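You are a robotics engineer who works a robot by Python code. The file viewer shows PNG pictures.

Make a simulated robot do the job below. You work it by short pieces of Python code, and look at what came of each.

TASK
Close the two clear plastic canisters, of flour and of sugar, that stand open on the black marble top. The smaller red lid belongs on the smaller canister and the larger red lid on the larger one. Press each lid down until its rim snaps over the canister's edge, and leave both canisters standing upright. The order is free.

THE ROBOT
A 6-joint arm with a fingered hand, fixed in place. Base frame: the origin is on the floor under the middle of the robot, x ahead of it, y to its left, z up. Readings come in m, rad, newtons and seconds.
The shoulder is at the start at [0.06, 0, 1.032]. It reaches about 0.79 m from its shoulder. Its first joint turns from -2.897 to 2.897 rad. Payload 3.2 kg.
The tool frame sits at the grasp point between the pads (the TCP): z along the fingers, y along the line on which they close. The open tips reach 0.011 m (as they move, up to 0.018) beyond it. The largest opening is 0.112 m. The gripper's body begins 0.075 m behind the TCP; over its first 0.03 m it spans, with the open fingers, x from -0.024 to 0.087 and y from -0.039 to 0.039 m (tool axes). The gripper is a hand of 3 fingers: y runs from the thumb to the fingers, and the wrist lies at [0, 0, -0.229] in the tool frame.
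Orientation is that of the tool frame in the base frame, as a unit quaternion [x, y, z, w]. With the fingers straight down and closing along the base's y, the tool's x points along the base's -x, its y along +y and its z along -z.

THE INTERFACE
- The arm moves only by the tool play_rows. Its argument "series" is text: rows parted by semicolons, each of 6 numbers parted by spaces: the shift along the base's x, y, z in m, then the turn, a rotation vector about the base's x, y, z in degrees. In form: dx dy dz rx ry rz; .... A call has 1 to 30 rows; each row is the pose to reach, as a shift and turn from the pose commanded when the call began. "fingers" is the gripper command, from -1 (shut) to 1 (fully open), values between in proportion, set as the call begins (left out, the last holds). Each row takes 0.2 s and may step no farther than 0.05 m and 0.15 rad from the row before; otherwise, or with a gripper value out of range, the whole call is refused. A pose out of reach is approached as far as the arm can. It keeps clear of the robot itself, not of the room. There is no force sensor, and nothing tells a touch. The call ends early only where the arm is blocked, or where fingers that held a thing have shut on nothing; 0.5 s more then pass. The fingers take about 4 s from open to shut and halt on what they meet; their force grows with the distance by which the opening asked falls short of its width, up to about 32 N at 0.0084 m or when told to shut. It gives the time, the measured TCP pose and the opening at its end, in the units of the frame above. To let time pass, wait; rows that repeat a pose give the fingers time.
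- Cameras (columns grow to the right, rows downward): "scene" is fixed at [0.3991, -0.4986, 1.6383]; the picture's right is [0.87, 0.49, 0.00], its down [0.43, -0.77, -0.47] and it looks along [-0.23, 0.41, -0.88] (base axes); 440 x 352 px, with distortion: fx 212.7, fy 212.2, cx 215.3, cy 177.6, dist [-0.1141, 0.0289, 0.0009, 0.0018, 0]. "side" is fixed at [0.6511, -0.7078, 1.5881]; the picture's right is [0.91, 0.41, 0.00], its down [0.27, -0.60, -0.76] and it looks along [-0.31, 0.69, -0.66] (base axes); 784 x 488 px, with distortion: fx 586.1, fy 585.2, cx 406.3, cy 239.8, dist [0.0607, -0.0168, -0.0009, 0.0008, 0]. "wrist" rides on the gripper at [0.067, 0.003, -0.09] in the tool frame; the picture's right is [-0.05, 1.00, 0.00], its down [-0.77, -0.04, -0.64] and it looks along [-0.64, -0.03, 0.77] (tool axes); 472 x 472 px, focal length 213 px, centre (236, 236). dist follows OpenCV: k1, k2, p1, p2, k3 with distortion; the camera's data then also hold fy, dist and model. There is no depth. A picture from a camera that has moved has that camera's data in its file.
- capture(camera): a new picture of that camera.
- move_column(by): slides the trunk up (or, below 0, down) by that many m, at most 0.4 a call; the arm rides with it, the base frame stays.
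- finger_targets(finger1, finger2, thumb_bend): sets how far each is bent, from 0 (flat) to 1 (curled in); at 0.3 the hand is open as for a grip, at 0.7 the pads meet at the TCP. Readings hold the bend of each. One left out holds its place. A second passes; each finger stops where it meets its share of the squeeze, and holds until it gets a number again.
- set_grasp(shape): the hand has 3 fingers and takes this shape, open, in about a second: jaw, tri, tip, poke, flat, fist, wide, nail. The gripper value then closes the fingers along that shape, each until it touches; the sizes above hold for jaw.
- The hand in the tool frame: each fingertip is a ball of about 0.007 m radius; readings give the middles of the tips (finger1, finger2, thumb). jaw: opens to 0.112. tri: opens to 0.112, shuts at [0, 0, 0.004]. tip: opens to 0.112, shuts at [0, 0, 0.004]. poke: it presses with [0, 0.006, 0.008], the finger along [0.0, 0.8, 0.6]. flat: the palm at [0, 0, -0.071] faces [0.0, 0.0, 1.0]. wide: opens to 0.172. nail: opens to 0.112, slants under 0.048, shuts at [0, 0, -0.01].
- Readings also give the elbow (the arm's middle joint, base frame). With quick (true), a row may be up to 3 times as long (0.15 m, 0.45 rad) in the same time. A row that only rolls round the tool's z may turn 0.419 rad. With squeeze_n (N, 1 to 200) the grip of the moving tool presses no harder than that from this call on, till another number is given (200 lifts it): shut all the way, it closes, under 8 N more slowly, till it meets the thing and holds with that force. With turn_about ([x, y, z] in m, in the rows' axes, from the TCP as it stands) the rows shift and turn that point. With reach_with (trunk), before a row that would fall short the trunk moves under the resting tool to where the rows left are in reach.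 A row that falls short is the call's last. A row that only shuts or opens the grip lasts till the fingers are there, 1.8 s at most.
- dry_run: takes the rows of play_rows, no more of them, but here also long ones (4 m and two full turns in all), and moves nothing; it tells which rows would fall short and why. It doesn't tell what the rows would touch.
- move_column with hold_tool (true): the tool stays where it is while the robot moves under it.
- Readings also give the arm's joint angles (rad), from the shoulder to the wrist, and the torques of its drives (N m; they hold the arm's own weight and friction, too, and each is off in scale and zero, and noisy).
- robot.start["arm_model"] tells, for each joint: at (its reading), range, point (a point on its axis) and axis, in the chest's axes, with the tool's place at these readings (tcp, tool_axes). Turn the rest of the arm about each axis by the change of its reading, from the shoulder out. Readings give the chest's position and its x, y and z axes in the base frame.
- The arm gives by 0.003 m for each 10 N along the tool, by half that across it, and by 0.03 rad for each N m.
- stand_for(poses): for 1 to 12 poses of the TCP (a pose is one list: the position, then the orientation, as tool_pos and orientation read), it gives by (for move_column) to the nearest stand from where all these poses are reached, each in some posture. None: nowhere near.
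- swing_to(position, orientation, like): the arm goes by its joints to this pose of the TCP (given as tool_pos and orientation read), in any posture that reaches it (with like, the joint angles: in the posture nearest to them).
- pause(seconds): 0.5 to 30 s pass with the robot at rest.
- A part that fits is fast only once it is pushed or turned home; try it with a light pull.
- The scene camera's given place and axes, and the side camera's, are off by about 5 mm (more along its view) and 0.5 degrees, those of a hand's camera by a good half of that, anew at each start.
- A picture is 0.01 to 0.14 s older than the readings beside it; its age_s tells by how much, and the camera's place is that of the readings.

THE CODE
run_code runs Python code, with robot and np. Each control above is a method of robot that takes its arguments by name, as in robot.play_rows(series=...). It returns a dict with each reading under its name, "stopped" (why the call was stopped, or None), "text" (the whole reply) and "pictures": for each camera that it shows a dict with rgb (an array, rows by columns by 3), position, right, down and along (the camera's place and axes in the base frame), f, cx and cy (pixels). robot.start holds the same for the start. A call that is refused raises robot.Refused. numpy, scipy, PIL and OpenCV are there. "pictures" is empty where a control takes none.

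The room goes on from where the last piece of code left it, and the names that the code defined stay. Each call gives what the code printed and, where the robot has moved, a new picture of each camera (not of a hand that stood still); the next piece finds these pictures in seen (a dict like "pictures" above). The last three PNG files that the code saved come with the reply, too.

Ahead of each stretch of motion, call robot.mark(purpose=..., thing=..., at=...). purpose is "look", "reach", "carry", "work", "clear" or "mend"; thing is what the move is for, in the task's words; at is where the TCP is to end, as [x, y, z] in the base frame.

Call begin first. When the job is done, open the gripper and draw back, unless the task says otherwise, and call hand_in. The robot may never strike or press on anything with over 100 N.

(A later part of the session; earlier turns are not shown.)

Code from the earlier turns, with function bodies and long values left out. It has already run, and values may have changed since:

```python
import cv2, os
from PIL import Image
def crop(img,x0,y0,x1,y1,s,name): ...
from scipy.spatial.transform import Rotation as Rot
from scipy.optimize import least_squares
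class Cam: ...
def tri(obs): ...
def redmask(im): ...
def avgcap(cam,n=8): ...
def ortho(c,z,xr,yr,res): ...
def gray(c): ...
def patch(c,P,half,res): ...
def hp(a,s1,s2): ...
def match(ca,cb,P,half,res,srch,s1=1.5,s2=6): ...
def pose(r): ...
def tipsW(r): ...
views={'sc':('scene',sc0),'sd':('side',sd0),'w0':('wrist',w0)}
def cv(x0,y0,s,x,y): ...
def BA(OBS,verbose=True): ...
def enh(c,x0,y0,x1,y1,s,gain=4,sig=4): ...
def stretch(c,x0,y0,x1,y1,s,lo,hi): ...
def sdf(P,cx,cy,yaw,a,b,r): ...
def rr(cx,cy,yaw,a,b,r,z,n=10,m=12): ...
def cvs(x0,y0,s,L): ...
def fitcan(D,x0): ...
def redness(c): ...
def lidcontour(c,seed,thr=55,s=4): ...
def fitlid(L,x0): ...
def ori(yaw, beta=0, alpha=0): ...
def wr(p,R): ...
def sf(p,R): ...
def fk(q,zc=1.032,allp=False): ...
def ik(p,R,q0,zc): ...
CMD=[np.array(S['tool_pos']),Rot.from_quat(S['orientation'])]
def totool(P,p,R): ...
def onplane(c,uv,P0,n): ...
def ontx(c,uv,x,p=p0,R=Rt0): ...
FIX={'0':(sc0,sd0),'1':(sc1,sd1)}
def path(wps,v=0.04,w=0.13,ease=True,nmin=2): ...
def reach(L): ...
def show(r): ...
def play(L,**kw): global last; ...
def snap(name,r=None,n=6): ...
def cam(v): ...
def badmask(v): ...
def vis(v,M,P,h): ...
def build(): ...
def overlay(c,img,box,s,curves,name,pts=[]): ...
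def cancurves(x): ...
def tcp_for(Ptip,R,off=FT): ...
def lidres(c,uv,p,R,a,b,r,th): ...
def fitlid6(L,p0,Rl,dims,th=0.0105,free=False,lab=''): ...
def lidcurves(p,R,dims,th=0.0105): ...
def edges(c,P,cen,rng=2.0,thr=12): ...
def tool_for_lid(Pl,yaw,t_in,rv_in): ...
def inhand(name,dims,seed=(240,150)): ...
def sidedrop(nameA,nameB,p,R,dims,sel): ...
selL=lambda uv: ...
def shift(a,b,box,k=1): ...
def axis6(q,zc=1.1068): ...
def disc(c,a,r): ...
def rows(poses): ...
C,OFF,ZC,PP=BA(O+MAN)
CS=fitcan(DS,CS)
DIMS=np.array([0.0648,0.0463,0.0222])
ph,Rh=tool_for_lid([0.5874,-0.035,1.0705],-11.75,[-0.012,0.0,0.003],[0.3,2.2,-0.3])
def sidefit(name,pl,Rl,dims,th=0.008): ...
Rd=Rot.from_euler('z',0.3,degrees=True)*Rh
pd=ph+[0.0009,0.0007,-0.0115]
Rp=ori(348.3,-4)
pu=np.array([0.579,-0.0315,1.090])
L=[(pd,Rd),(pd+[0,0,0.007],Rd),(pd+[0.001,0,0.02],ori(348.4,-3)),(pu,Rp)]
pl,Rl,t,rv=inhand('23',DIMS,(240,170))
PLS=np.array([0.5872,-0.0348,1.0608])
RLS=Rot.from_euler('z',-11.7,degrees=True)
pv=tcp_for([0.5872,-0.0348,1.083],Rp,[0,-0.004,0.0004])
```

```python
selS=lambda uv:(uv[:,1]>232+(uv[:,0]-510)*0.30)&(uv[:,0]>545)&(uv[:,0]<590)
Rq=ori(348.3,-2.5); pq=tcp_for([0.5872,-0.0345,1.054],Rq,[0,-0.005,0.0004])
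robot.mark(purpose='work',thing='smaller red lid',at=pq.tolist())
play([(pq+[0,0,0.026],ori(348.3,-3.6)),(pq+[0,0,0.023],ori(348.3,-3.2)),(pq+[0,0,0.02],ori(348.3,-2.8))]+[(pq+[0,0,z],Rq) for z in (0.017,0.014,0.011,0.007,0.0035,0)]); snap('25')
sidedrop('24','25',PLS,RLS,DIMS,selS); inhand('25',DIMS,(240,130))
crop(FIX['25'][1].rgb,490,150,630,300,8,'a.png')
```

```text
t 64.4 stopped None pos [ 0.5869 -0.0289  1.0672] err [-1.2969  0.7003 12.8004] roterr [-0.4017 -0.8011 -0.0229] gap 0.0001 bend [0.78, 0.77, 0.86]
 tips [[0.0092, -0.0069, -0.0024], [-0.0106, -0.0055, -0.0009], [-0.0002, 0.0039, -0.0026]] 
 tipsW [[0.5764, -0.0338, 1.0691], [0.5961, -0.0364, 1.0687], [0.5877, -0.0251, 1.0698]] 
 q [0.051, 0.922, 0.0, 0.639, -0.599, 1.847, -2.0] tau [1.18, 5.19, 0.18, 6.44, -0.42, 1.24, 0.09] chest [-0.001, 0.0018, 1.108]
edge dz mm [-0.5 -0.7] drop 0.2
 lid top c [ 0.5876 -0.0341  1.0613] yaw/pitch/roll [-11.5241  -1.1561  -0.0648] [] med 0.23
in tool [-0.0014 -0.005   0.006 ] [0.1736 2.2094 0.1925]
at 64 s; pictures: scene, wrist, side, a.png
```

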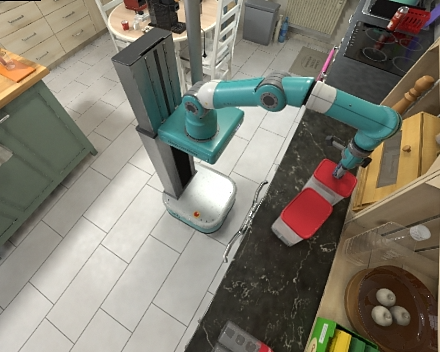

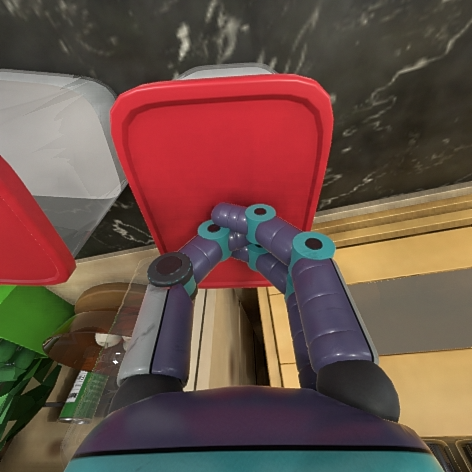

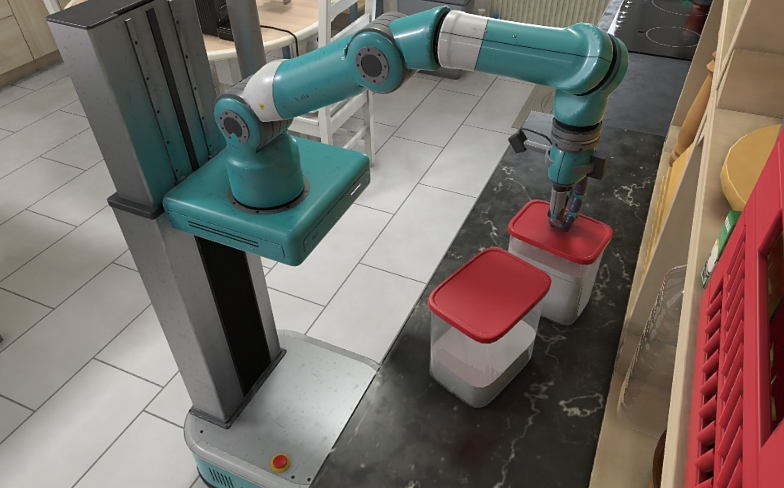

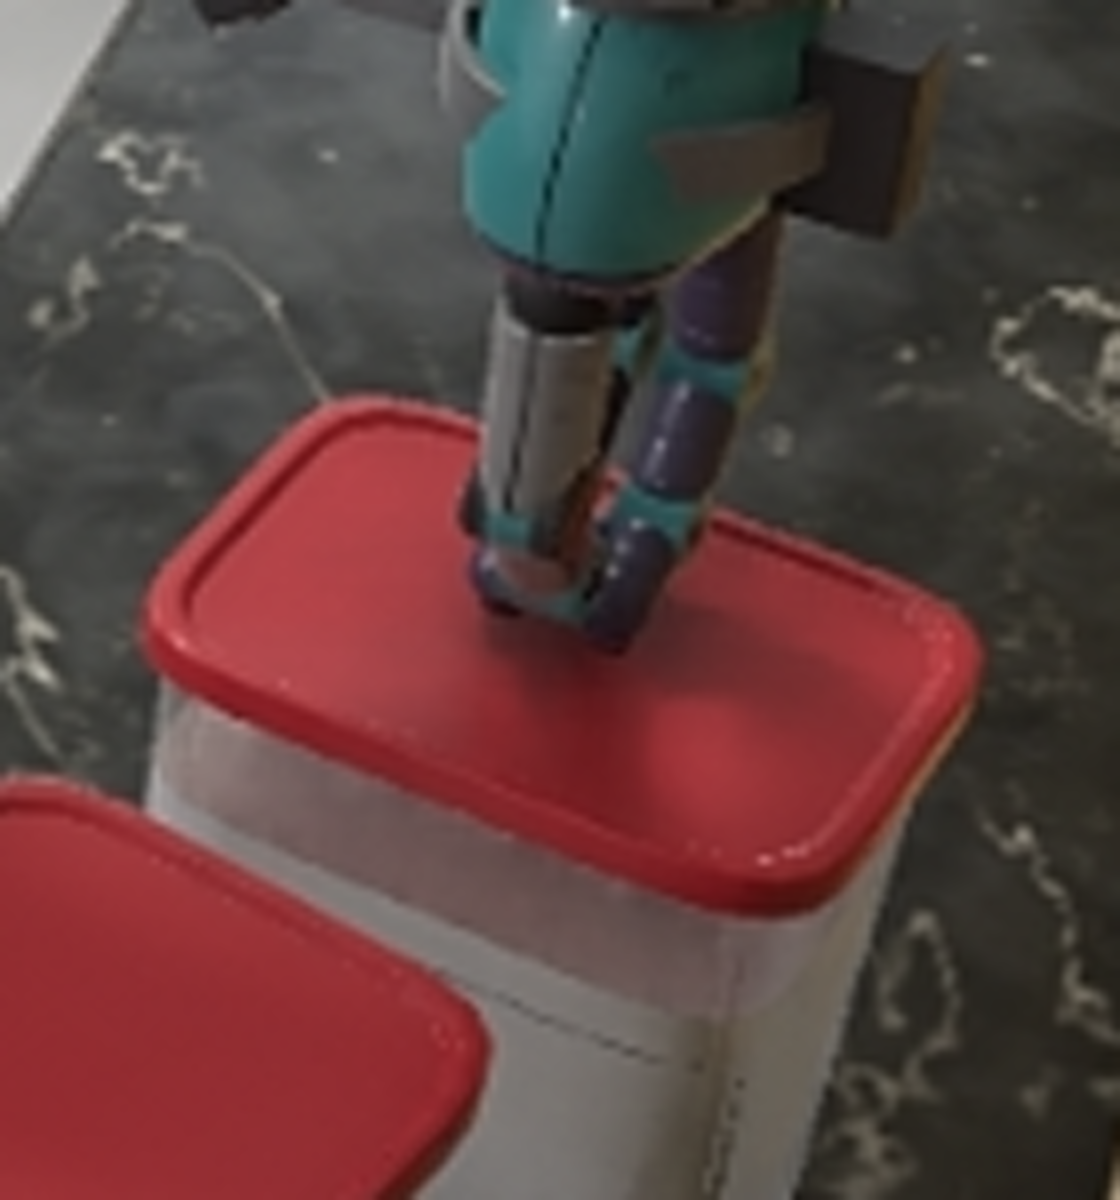

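```python
pq2=pq+[0,0,-0.005]
robot.mark(purpose='work',thing='smaller red lid',at=pq2.tolist())
play([(pq+[0,0,-0.0027],Rq),(pq2,Rq)]); snap('26')
sidedrop('24','26',PLS,RLS,DIMS,selS); inhand('26',DIMS,(240,130))
for a,b in (('10','11'),('11','12'),('11','13'),('11','14')): print(a,b,'base',shift(a,b,(440,368,520,415)),'lid',shift(a,b,(425,305,520,348)))
for a,b in (('23','24'),('24','25'),('24','26')): print(a,b,'base',shift(a,b,(552,285,600,330)),'lid',shift(a,b,(585,215,618,268)),shift(a,b,(502,198,540,240)))
overlay(C['sd'],FIX['26'][1].rgb,(490,160,630,300),9,[rr(*CS[:7])],'a.png');
overlay(cam('w26'),views['w26'][1].rgb,(90,40,360,310),4,[rr(*CS[:7]),rr(*CS[:3],*CS[11:14],ZC+.002)],'b.png');
```

```text
t 65.0 stopped None pos [ 0.5868 -0.0294  1.0682] err [-1.3969  0.2003 18.8004] roterr [-0.2994 -0.9268 -0.0202] gap 0.0001 bend [0.78, 0.77, 0.87]
 tips [[0.01, -0.006, -0.0019], [-0.0093, -0.0047, -0.0004], [0.0008, 0.006, -0.0031]] 
 tipsW [[0.5757, -0.0332, 1.0695], [0.5949, -0.0359, 1.0692], [0.5871, -0.0233, 1.0712]] 
 q [0.051, 0.918, 0.0, 0.648, -0.592, 1.836, -1.997] tau [1.36, 9.6, 0.19, 9.11, -0.28, 1.89, 0.11] chest [-0.0013, 0.0017, 1.108]
edge dz mm [-0.5 -0.7] drop 0.2
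 lid top c [ 0.5868 -0.0344  1.0621] yaw/pitch/roll [-11.358   -1.2186   0.0158] [] med 0.22
in tool [-0.0006 -0.0049  0.0061] [0.1356 2.2494 0.3582]
10 11 base [-0.0056 -0.0313] lid [ 0.1398 -0.0556]
11 12 base [-0.0233  0.0461] lid [0.0415 0.7961]
11 13 base [-0.0396 -0.0154] lid [-0.1255  0.5638]
11 14 base [-0.0606  0.0462] lid [-0.0287  0.8848]
23 24 base [-0.0018 -0.0034] lid [0.0206 0.06  ] [ 0.162  -0.0059]
24 25 base [-0.0119 -0.0283] lid [-0.0959  0.0708] [-0.1823  0.1163]
24 26 base [-0.0562 -0.0107] lid [-0.0867  0.0537] [-0.222  0.094]
at 65 s; pictures: scene, wrist, side, a.png, b.png
```

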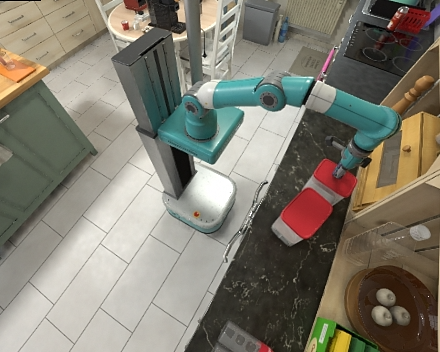

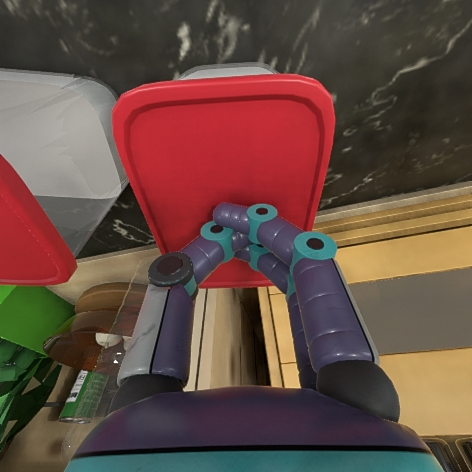

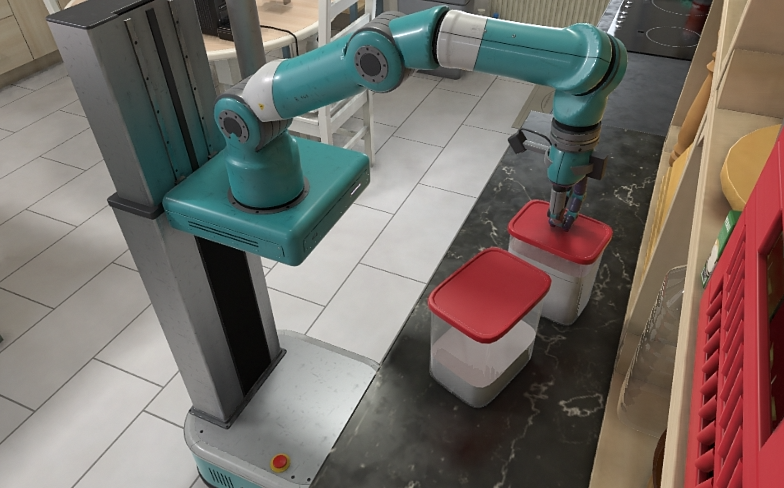

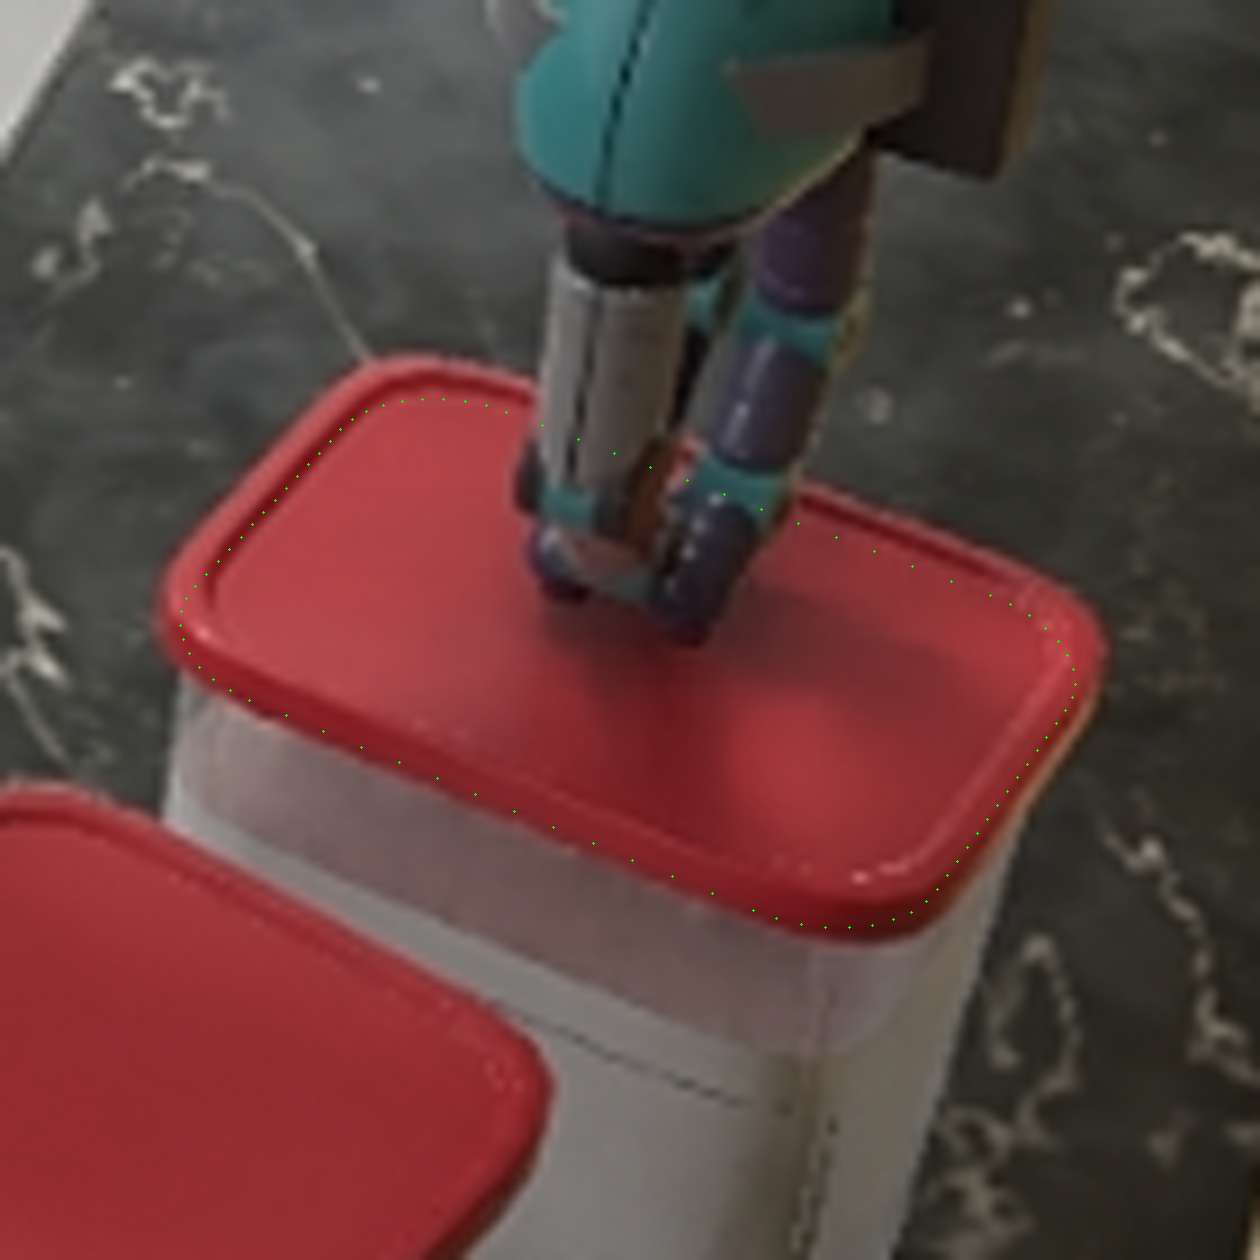

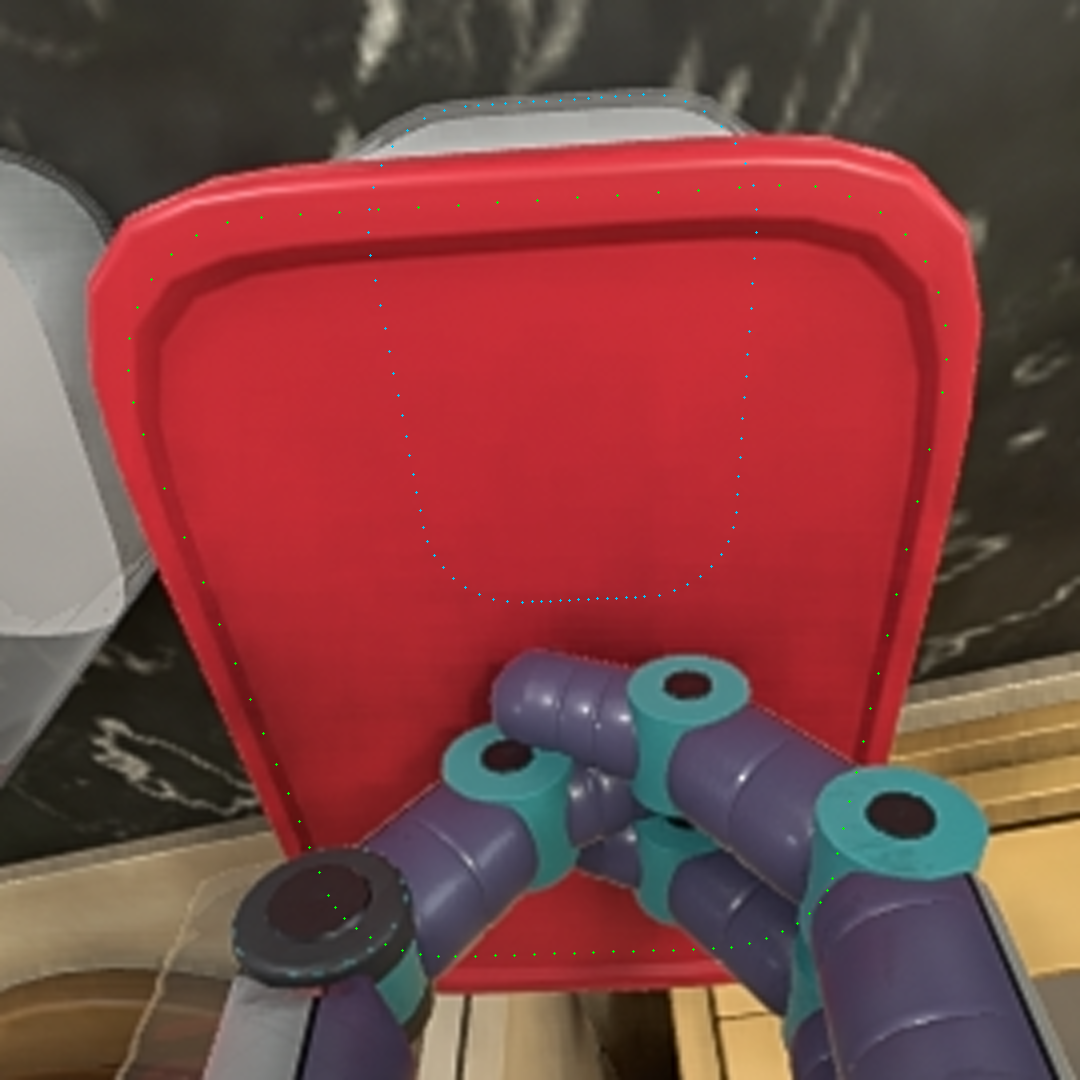

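```python
pu=np.array([0.586,-0.0345,1.087])
robot.mark(purpose='clear',thing='smaller red lid',at=pu.tolist())
play([(pq+[0,0,0.007],Rq),(pq+[0,0,0.022],ori(348.3,-3.2))])
p1=CMD[0].copy()
play([(p1+(pu-p1)*s,ori(348.3,-3.2-0.5*s)) for s in (0.35,0.6,0.75,0.85,0.92,0.97,1)],fingers=0.3); snap('27')
inhand('27',DIMS,(240,150))
Rc=ori(348.4,-2.6,-0.3); pc=np.array([0.5862,-0.0345,1.0625])
robot.mark(purpose='reach',thing='smaller red lid',at=pc.tolist())
assert last['finger_gap']>0.102
play([(pc+[0,0,0.016],ori(348.4,-3.2)),(pc+[0,0,0.006],Rc),(pc,Rc)])
play([(pc,Rc)],fingers=-1,squeeze_n=10); snap('28')
robot.mark(purpose='work',thing='smaller red lid',at=(pc+[0,0,0.006]).tolist())
play([(pc+[0,0,0.003],Rc),(pc+[0,0,0.006],Rc)]); snap('29')
sidedrop('28','29',PLS,RLS,DIMS,selS)
for a,b in (('23','27'),('27','28'),('28','29')): print(a,b,'base',shift(a,b,(552,285,600,330)),'lid',shift(a,b,(585,215,618,268)))
a=np.hstack([cv2.resize(FIX[n][1].rgb[170:340,495:625],None,fx=5,fy=5,interpolation=cv2.INTER_CUBIC) for n in('28','29')]);Image.fromarray(a).save('a.png')
```

```text
t 66.1 stopped None pos [ 0.5894 -0.0276  1.0767] err [1.2031 2.0003 0.3004] roterr [ 0.094  -0.0367 -0.0151] gap 0.0001 bend [0.75, 0.75, 0.86]
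 tips [[0.0103, -0.0034, 0.0022], [-0.0104, -0.0027, 0.0012], [0.0, 0.0052, -0.0008]] 
 tipsW [[0.5788, -0.0289, 1.0739], [0.5991, -0.0324, 1.0761], [0.5904, -0.0225, 1.0775]] 
 q [0.051, 0.932, 0.0, 0.579, -0.623, 1.915, -2.033] tau [-0.12, -13.79, 0.2, -3.84, -0.11, -0.1, 0.04] chest [-0.0001, -0.0005, 1.1066]
t 68.2 stopped None pos [ 0.5854 -0.0341  1.0869] err [-0.6  0.4 -0.1] roterr [-0.1814  0.146  -0.0246] gap 0.1111 bend [0.31, 0.3, 0.31]
 tips [[0.0092, 0.0587, 0.0062], [-0.0101, 0.0633, 0.0032], [0.0002, -0.0629, 0.0027]] 
 tipsW [[0.5887, 0.0251, 1.0799], [0.6083, 0.0258, 1.0841], [0.5726, -0.0957, 1.0844]] 
 q [0.059, 0.913, 0.0, 0.579, -0.639, 1.934, -2.053] tau [-0.07, -13.87, 0.25, -4.23, -0.11, -0.1, 0.05] chest [-0.0002, -0.0006, 1.1068]
 lid top c [ 0.5886 -0.0348  1.0617] yaw/pitch/roll [-11.5184   0.4907   1.1629] [] med 0.2
in tool [-0.0017  0.      0.0254] [1.3753 4.0861 0.1588]
t 69.3 stopped None pos [ 0.5851 -0.0351  1.0617] err [-1.1 -0.6 -0.8] roterr [-0.0205  0.0973 -0.2394] gap 0.111 bend [0.31, 0.3, 0.31]
 tips [[0.0092, 0.0587, 0.0062], [-0.0101, 0.0633, 0.0032], [0.0002, -0.0629, 0.0027]] 
 tipsW [[0.5884, 0.0242, 1.0554], [0.6081, 0.0248, 1.0592], [0.5721, -0.0966, 1.0587]] 
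 q [0.066, 0.902, 0.0, 0.695, -0.571, 1.812, -1.997] tau [0.04, -13.9, 0.2, -3.85, -0.09, -0.06, 0.03] chest [-0.0, -0.0006, 1.1068]
t 71.0 stopped None pos [ 0.5842 -0.0346  1.0617] err [-2.  -0.1 -0.8] roterr [-0.0205  0.0973 -0.2394] gap 0.0908 bend [0.38, 0.38, 0.38]
 tips [[0.0103, 0.0518, 0.0041], [-0.0101, 0.052, 0.0051], [-0.0004, -0.0513, 0.0042]] 
 tipsW [[0.5849, 0.0182, 1.0574], [0.605, 0.0142, 1.0573], [0.5743, -0.0849, 1.0573]] 
 q [0.065, 0.902, 0.0, 0.695, -0.571, 1.812, -1.997] tau [0.91, -13.3, 0.22, -3.87, -0.46, -0.28, 0.08] chest [-0.0, -0.0003, 1.1068]
t 71.7 stopped None pos [ 0.5873 -0.0354  1.067 ] err [ 1.1 -0.9 -1.5] roterr [-0.0205  0.0973 -0.2394] gap 0.089 bend [0.38, 0.38, 0.38]
 tips [[0.0097, 0.0512, 0.0035], [-0.0101, 0.052, 0.0051], [-0.001, -0.0526, 0.0042]] 
 tipsW [[0.5885, 0.0167, 1.0633], [0.6081, 0.0134, 1.0626], [0.5777, -0.0871, 1.0626]] 
 q [0.065, 0.929, 0.0, 0.623, -0.6, 1.874, -2.028] tau [-0.05, -17.16, 0.06, -6.03, -0.08, -0.11, 0.02] chest [0.0011, -0.0003, 1.1077]
edge dz mm [-0.7  0.8] drop -1.5
23 27 base [-0.017  -0.0397] lid [-0.1154  0.0341]
27 28 base [-0.0077  0.0041] lid [ 0.2969 -0.2441]
28 29 base [ 0.007  -0.7972] lid [1.5344 0.1633]
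at 72 s; pictures: scene, wrist, side, a.png
```

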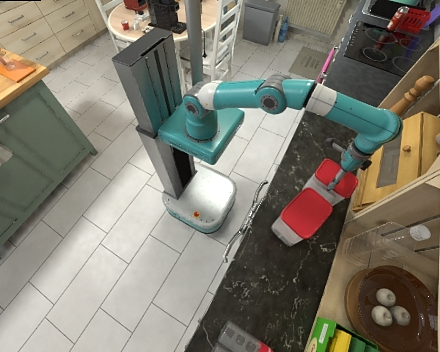

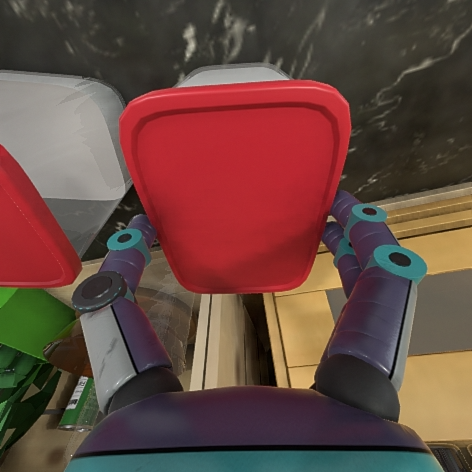

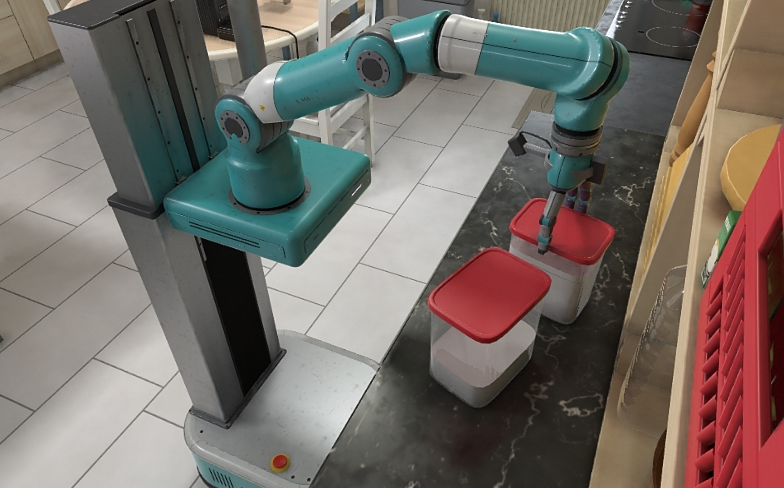

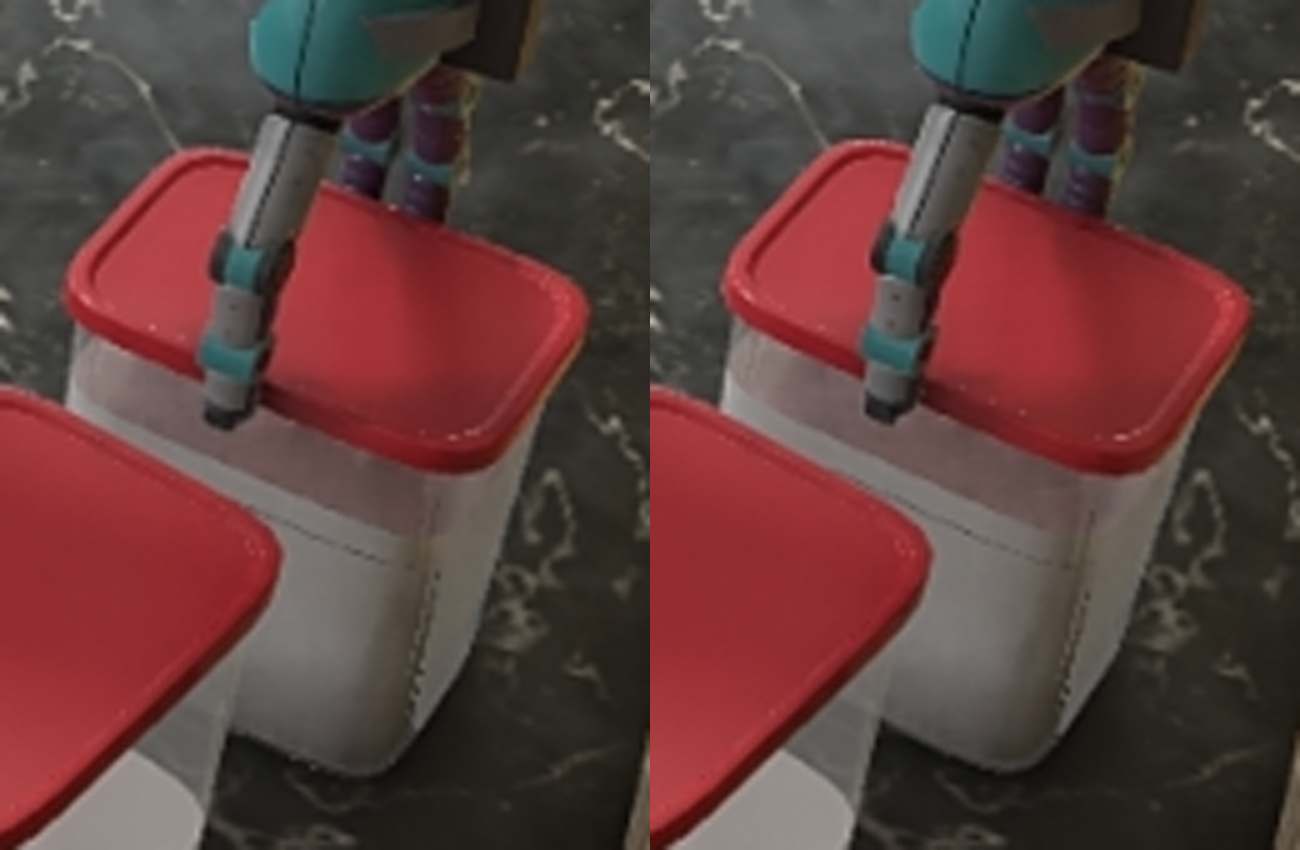

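```python
print('wall shift',shift('28','29',(555,268,600,290)))
robot.mark(purpose='work',thing='smaller red lid',at=pc.tolist())
play([(pc+[0,0,0.002],Rc),(pc+[-0.0005,0,-0.001],Rc)])
pe=np.array([0.40,-0.03,1.19])
robot.mark(purpose='clear',thing='smaller red lid',at=pe.tolist())
L=[(CMD[0].copy(),Rc)]+path([([0.584,-0.0342,1.09],ori(348.4,-4.5)),([0.54,-0.03,1.135],ori(348.4,-5)),(pe,ori(348.4,-2))],v=0.035)
print(len(L),reach(L)); play(L,fingers=0.35); snap('30')
print('small',shift('27','30',(552,285,600,330)),shift('27','30',(585,215,618,268)),shift('27','30',(502,198,530,240)))
print('large',shift('14','30',(440,368,520,415)),shift('14','30',(425,305,520,348)))
crop(FIX['30'][1].rgb,410,180,640,420,5,'a.png'); crop(views['w30'][1].rgb,40,120,400,360,3,'b.png')
```

```text
wall shift [ 0.5498 -0.593 ]
t 72.4 stopped None pos [ 0.5867 -0.0348  1.062 ] err [ 1.  -0.3  0.5] roterr [-0.1461 -0.0051 -0.2421] gap 0.0891 bend [0.38, 0.38, 0.38]
 tips [[0.0097, 0.0512, 0.0035], [-0.0101, 0.0506, 0.005], [-0.001, -0.0526, 0.0042]] 
 tipsW [[0.5879, 0.0173, 1.0582], [0.6072, 0.0126, 1.0576], [0.5771, -0.0865, 1.0577]] 
 q [0.065, 0.915, 0.0, 0.672, -0.578, 1.824, -2.004] tau [0.18, -13.55, 0.09, -3.57, -0.19, 0.26, 0.05] chest [0.0007, -0.0003, 1.1079]
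10 0.5497415770666781
t 75.9 stopped None pos [ 0.4023 -0.0301  1.1898] err [ 2.3 -0.1 -0.2] roterr [ 0.0585 -0.3089 -0.1041] gap 0.1142 bend [0.28, 0.28, 0.28]
 tips [[0.0098, 0.0655, 0.0033], [-0.011, 0.0647, 0.0032], [0.0001, -0.0668, 0.0014]] 
 tipsW [[0.4061, 0.036, 1.1862], [0.4263, 0.031, 1.1872], [0.3887, -0.0955, 1.1883]] 
 q [0.086, 0.131, 0.0, 1.48, -0.567, 1.801, -2.014] tau [-0.16, -6.49, -0.05, -4.38, -0.14, 0.0, 0.0] chest [0.0007, -0.0004, 1.1078]
small [1.2182 1.0286] [1.0189 1.4221] [1.0545 1.0697]
large [-0.2669  0.0141] [-0.2572 -0.1729]
at 76 s; pictures: scene, wrist, side, a.png, b.png
```

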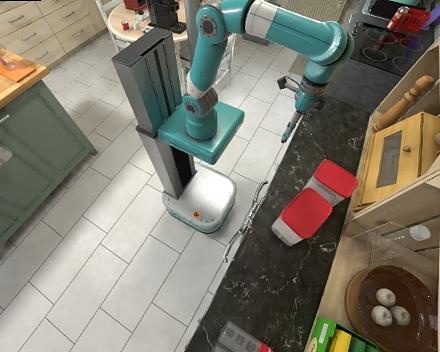

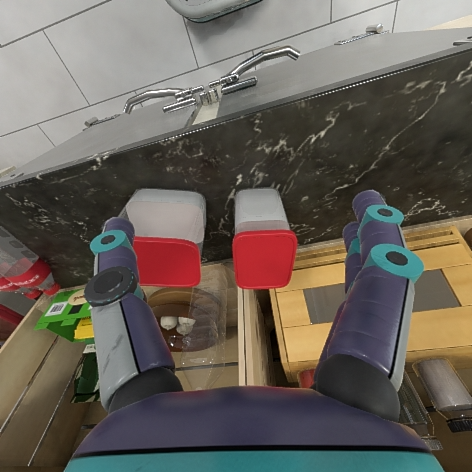

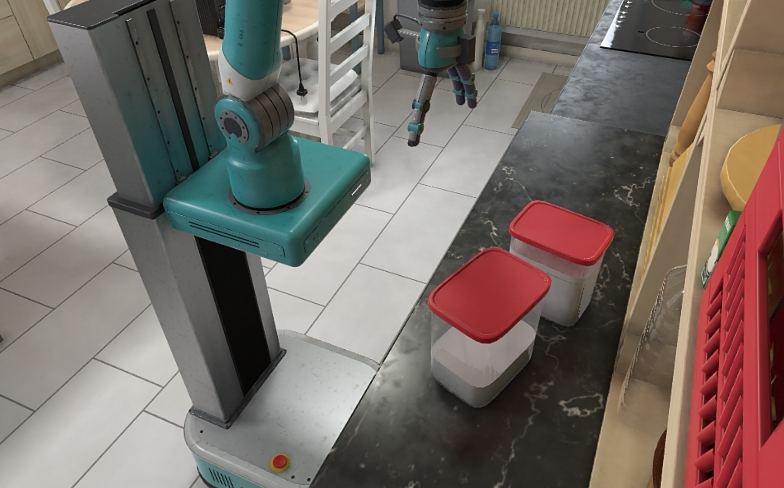

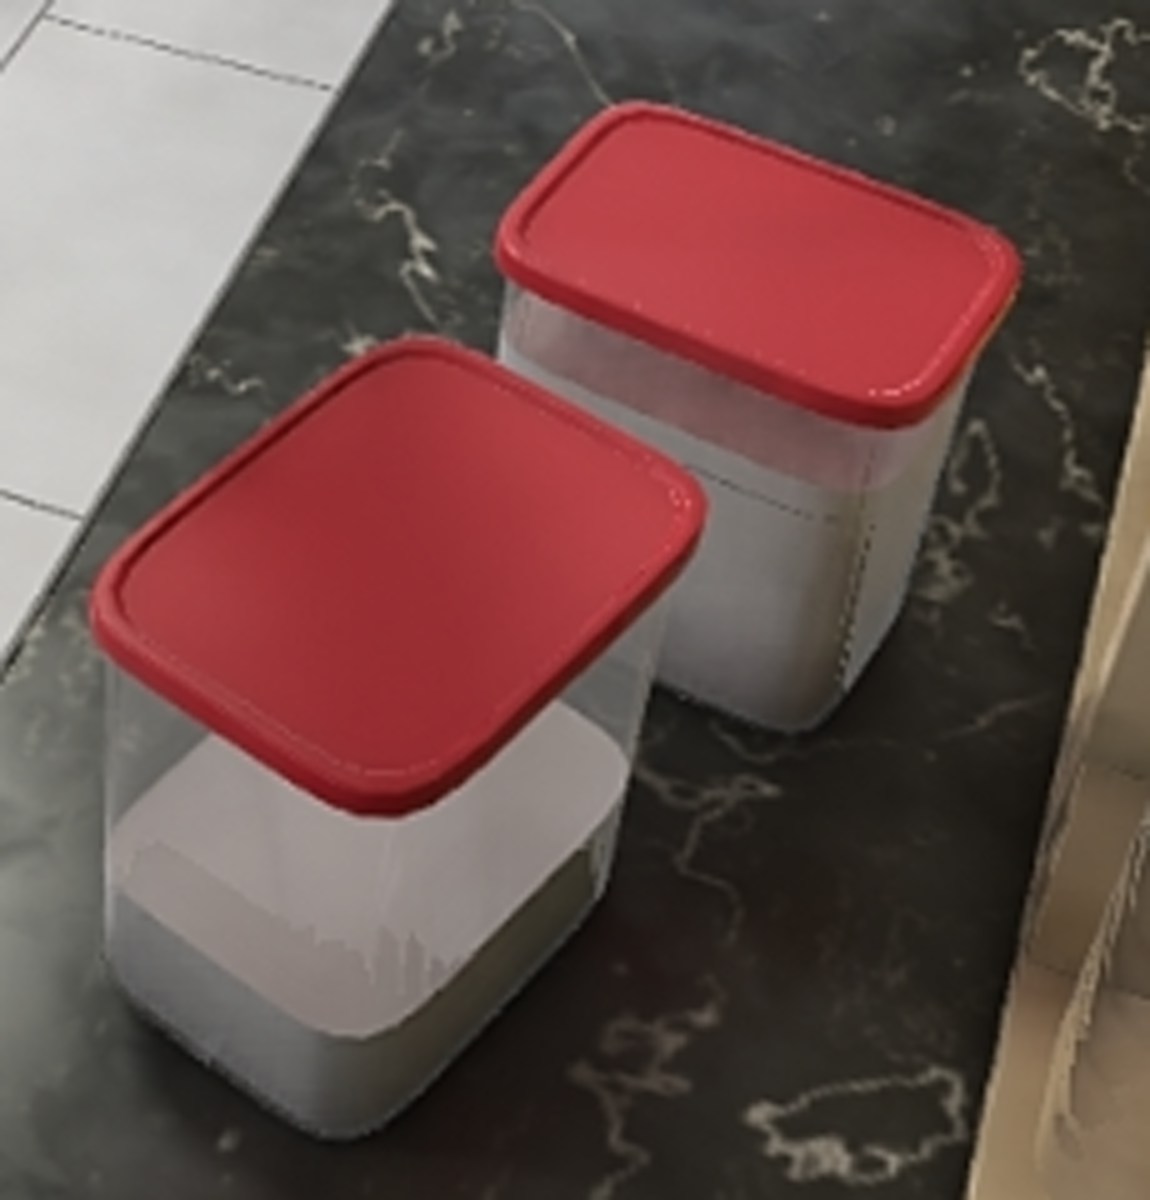

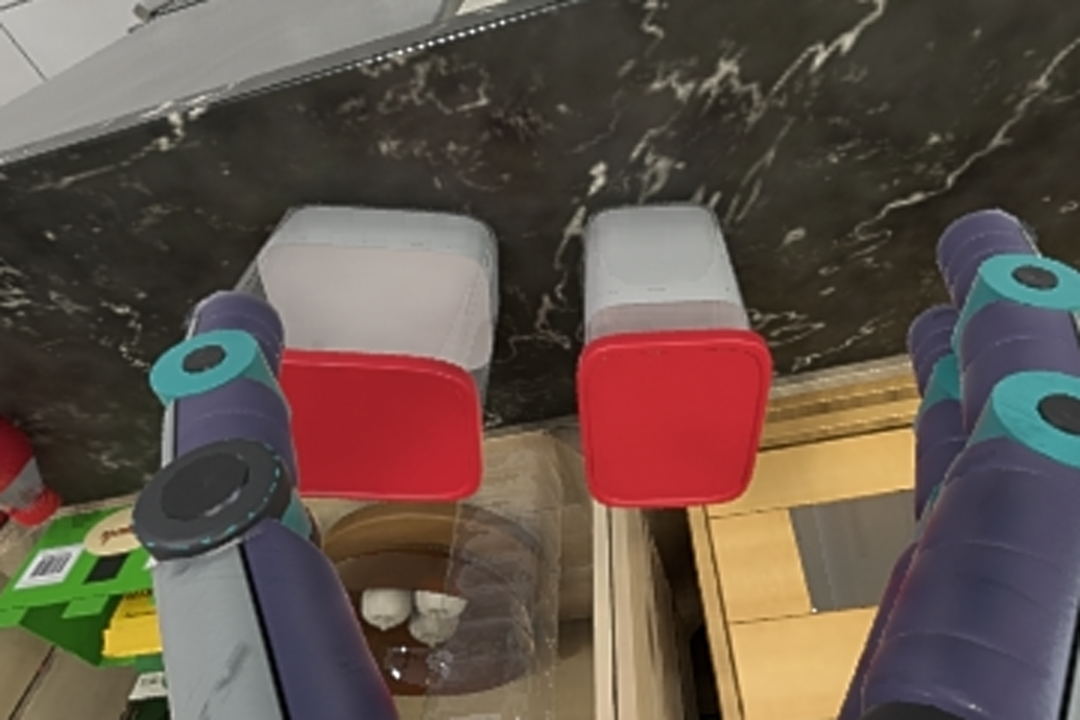

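Request:
hand_in()

```text
Handed in.
```

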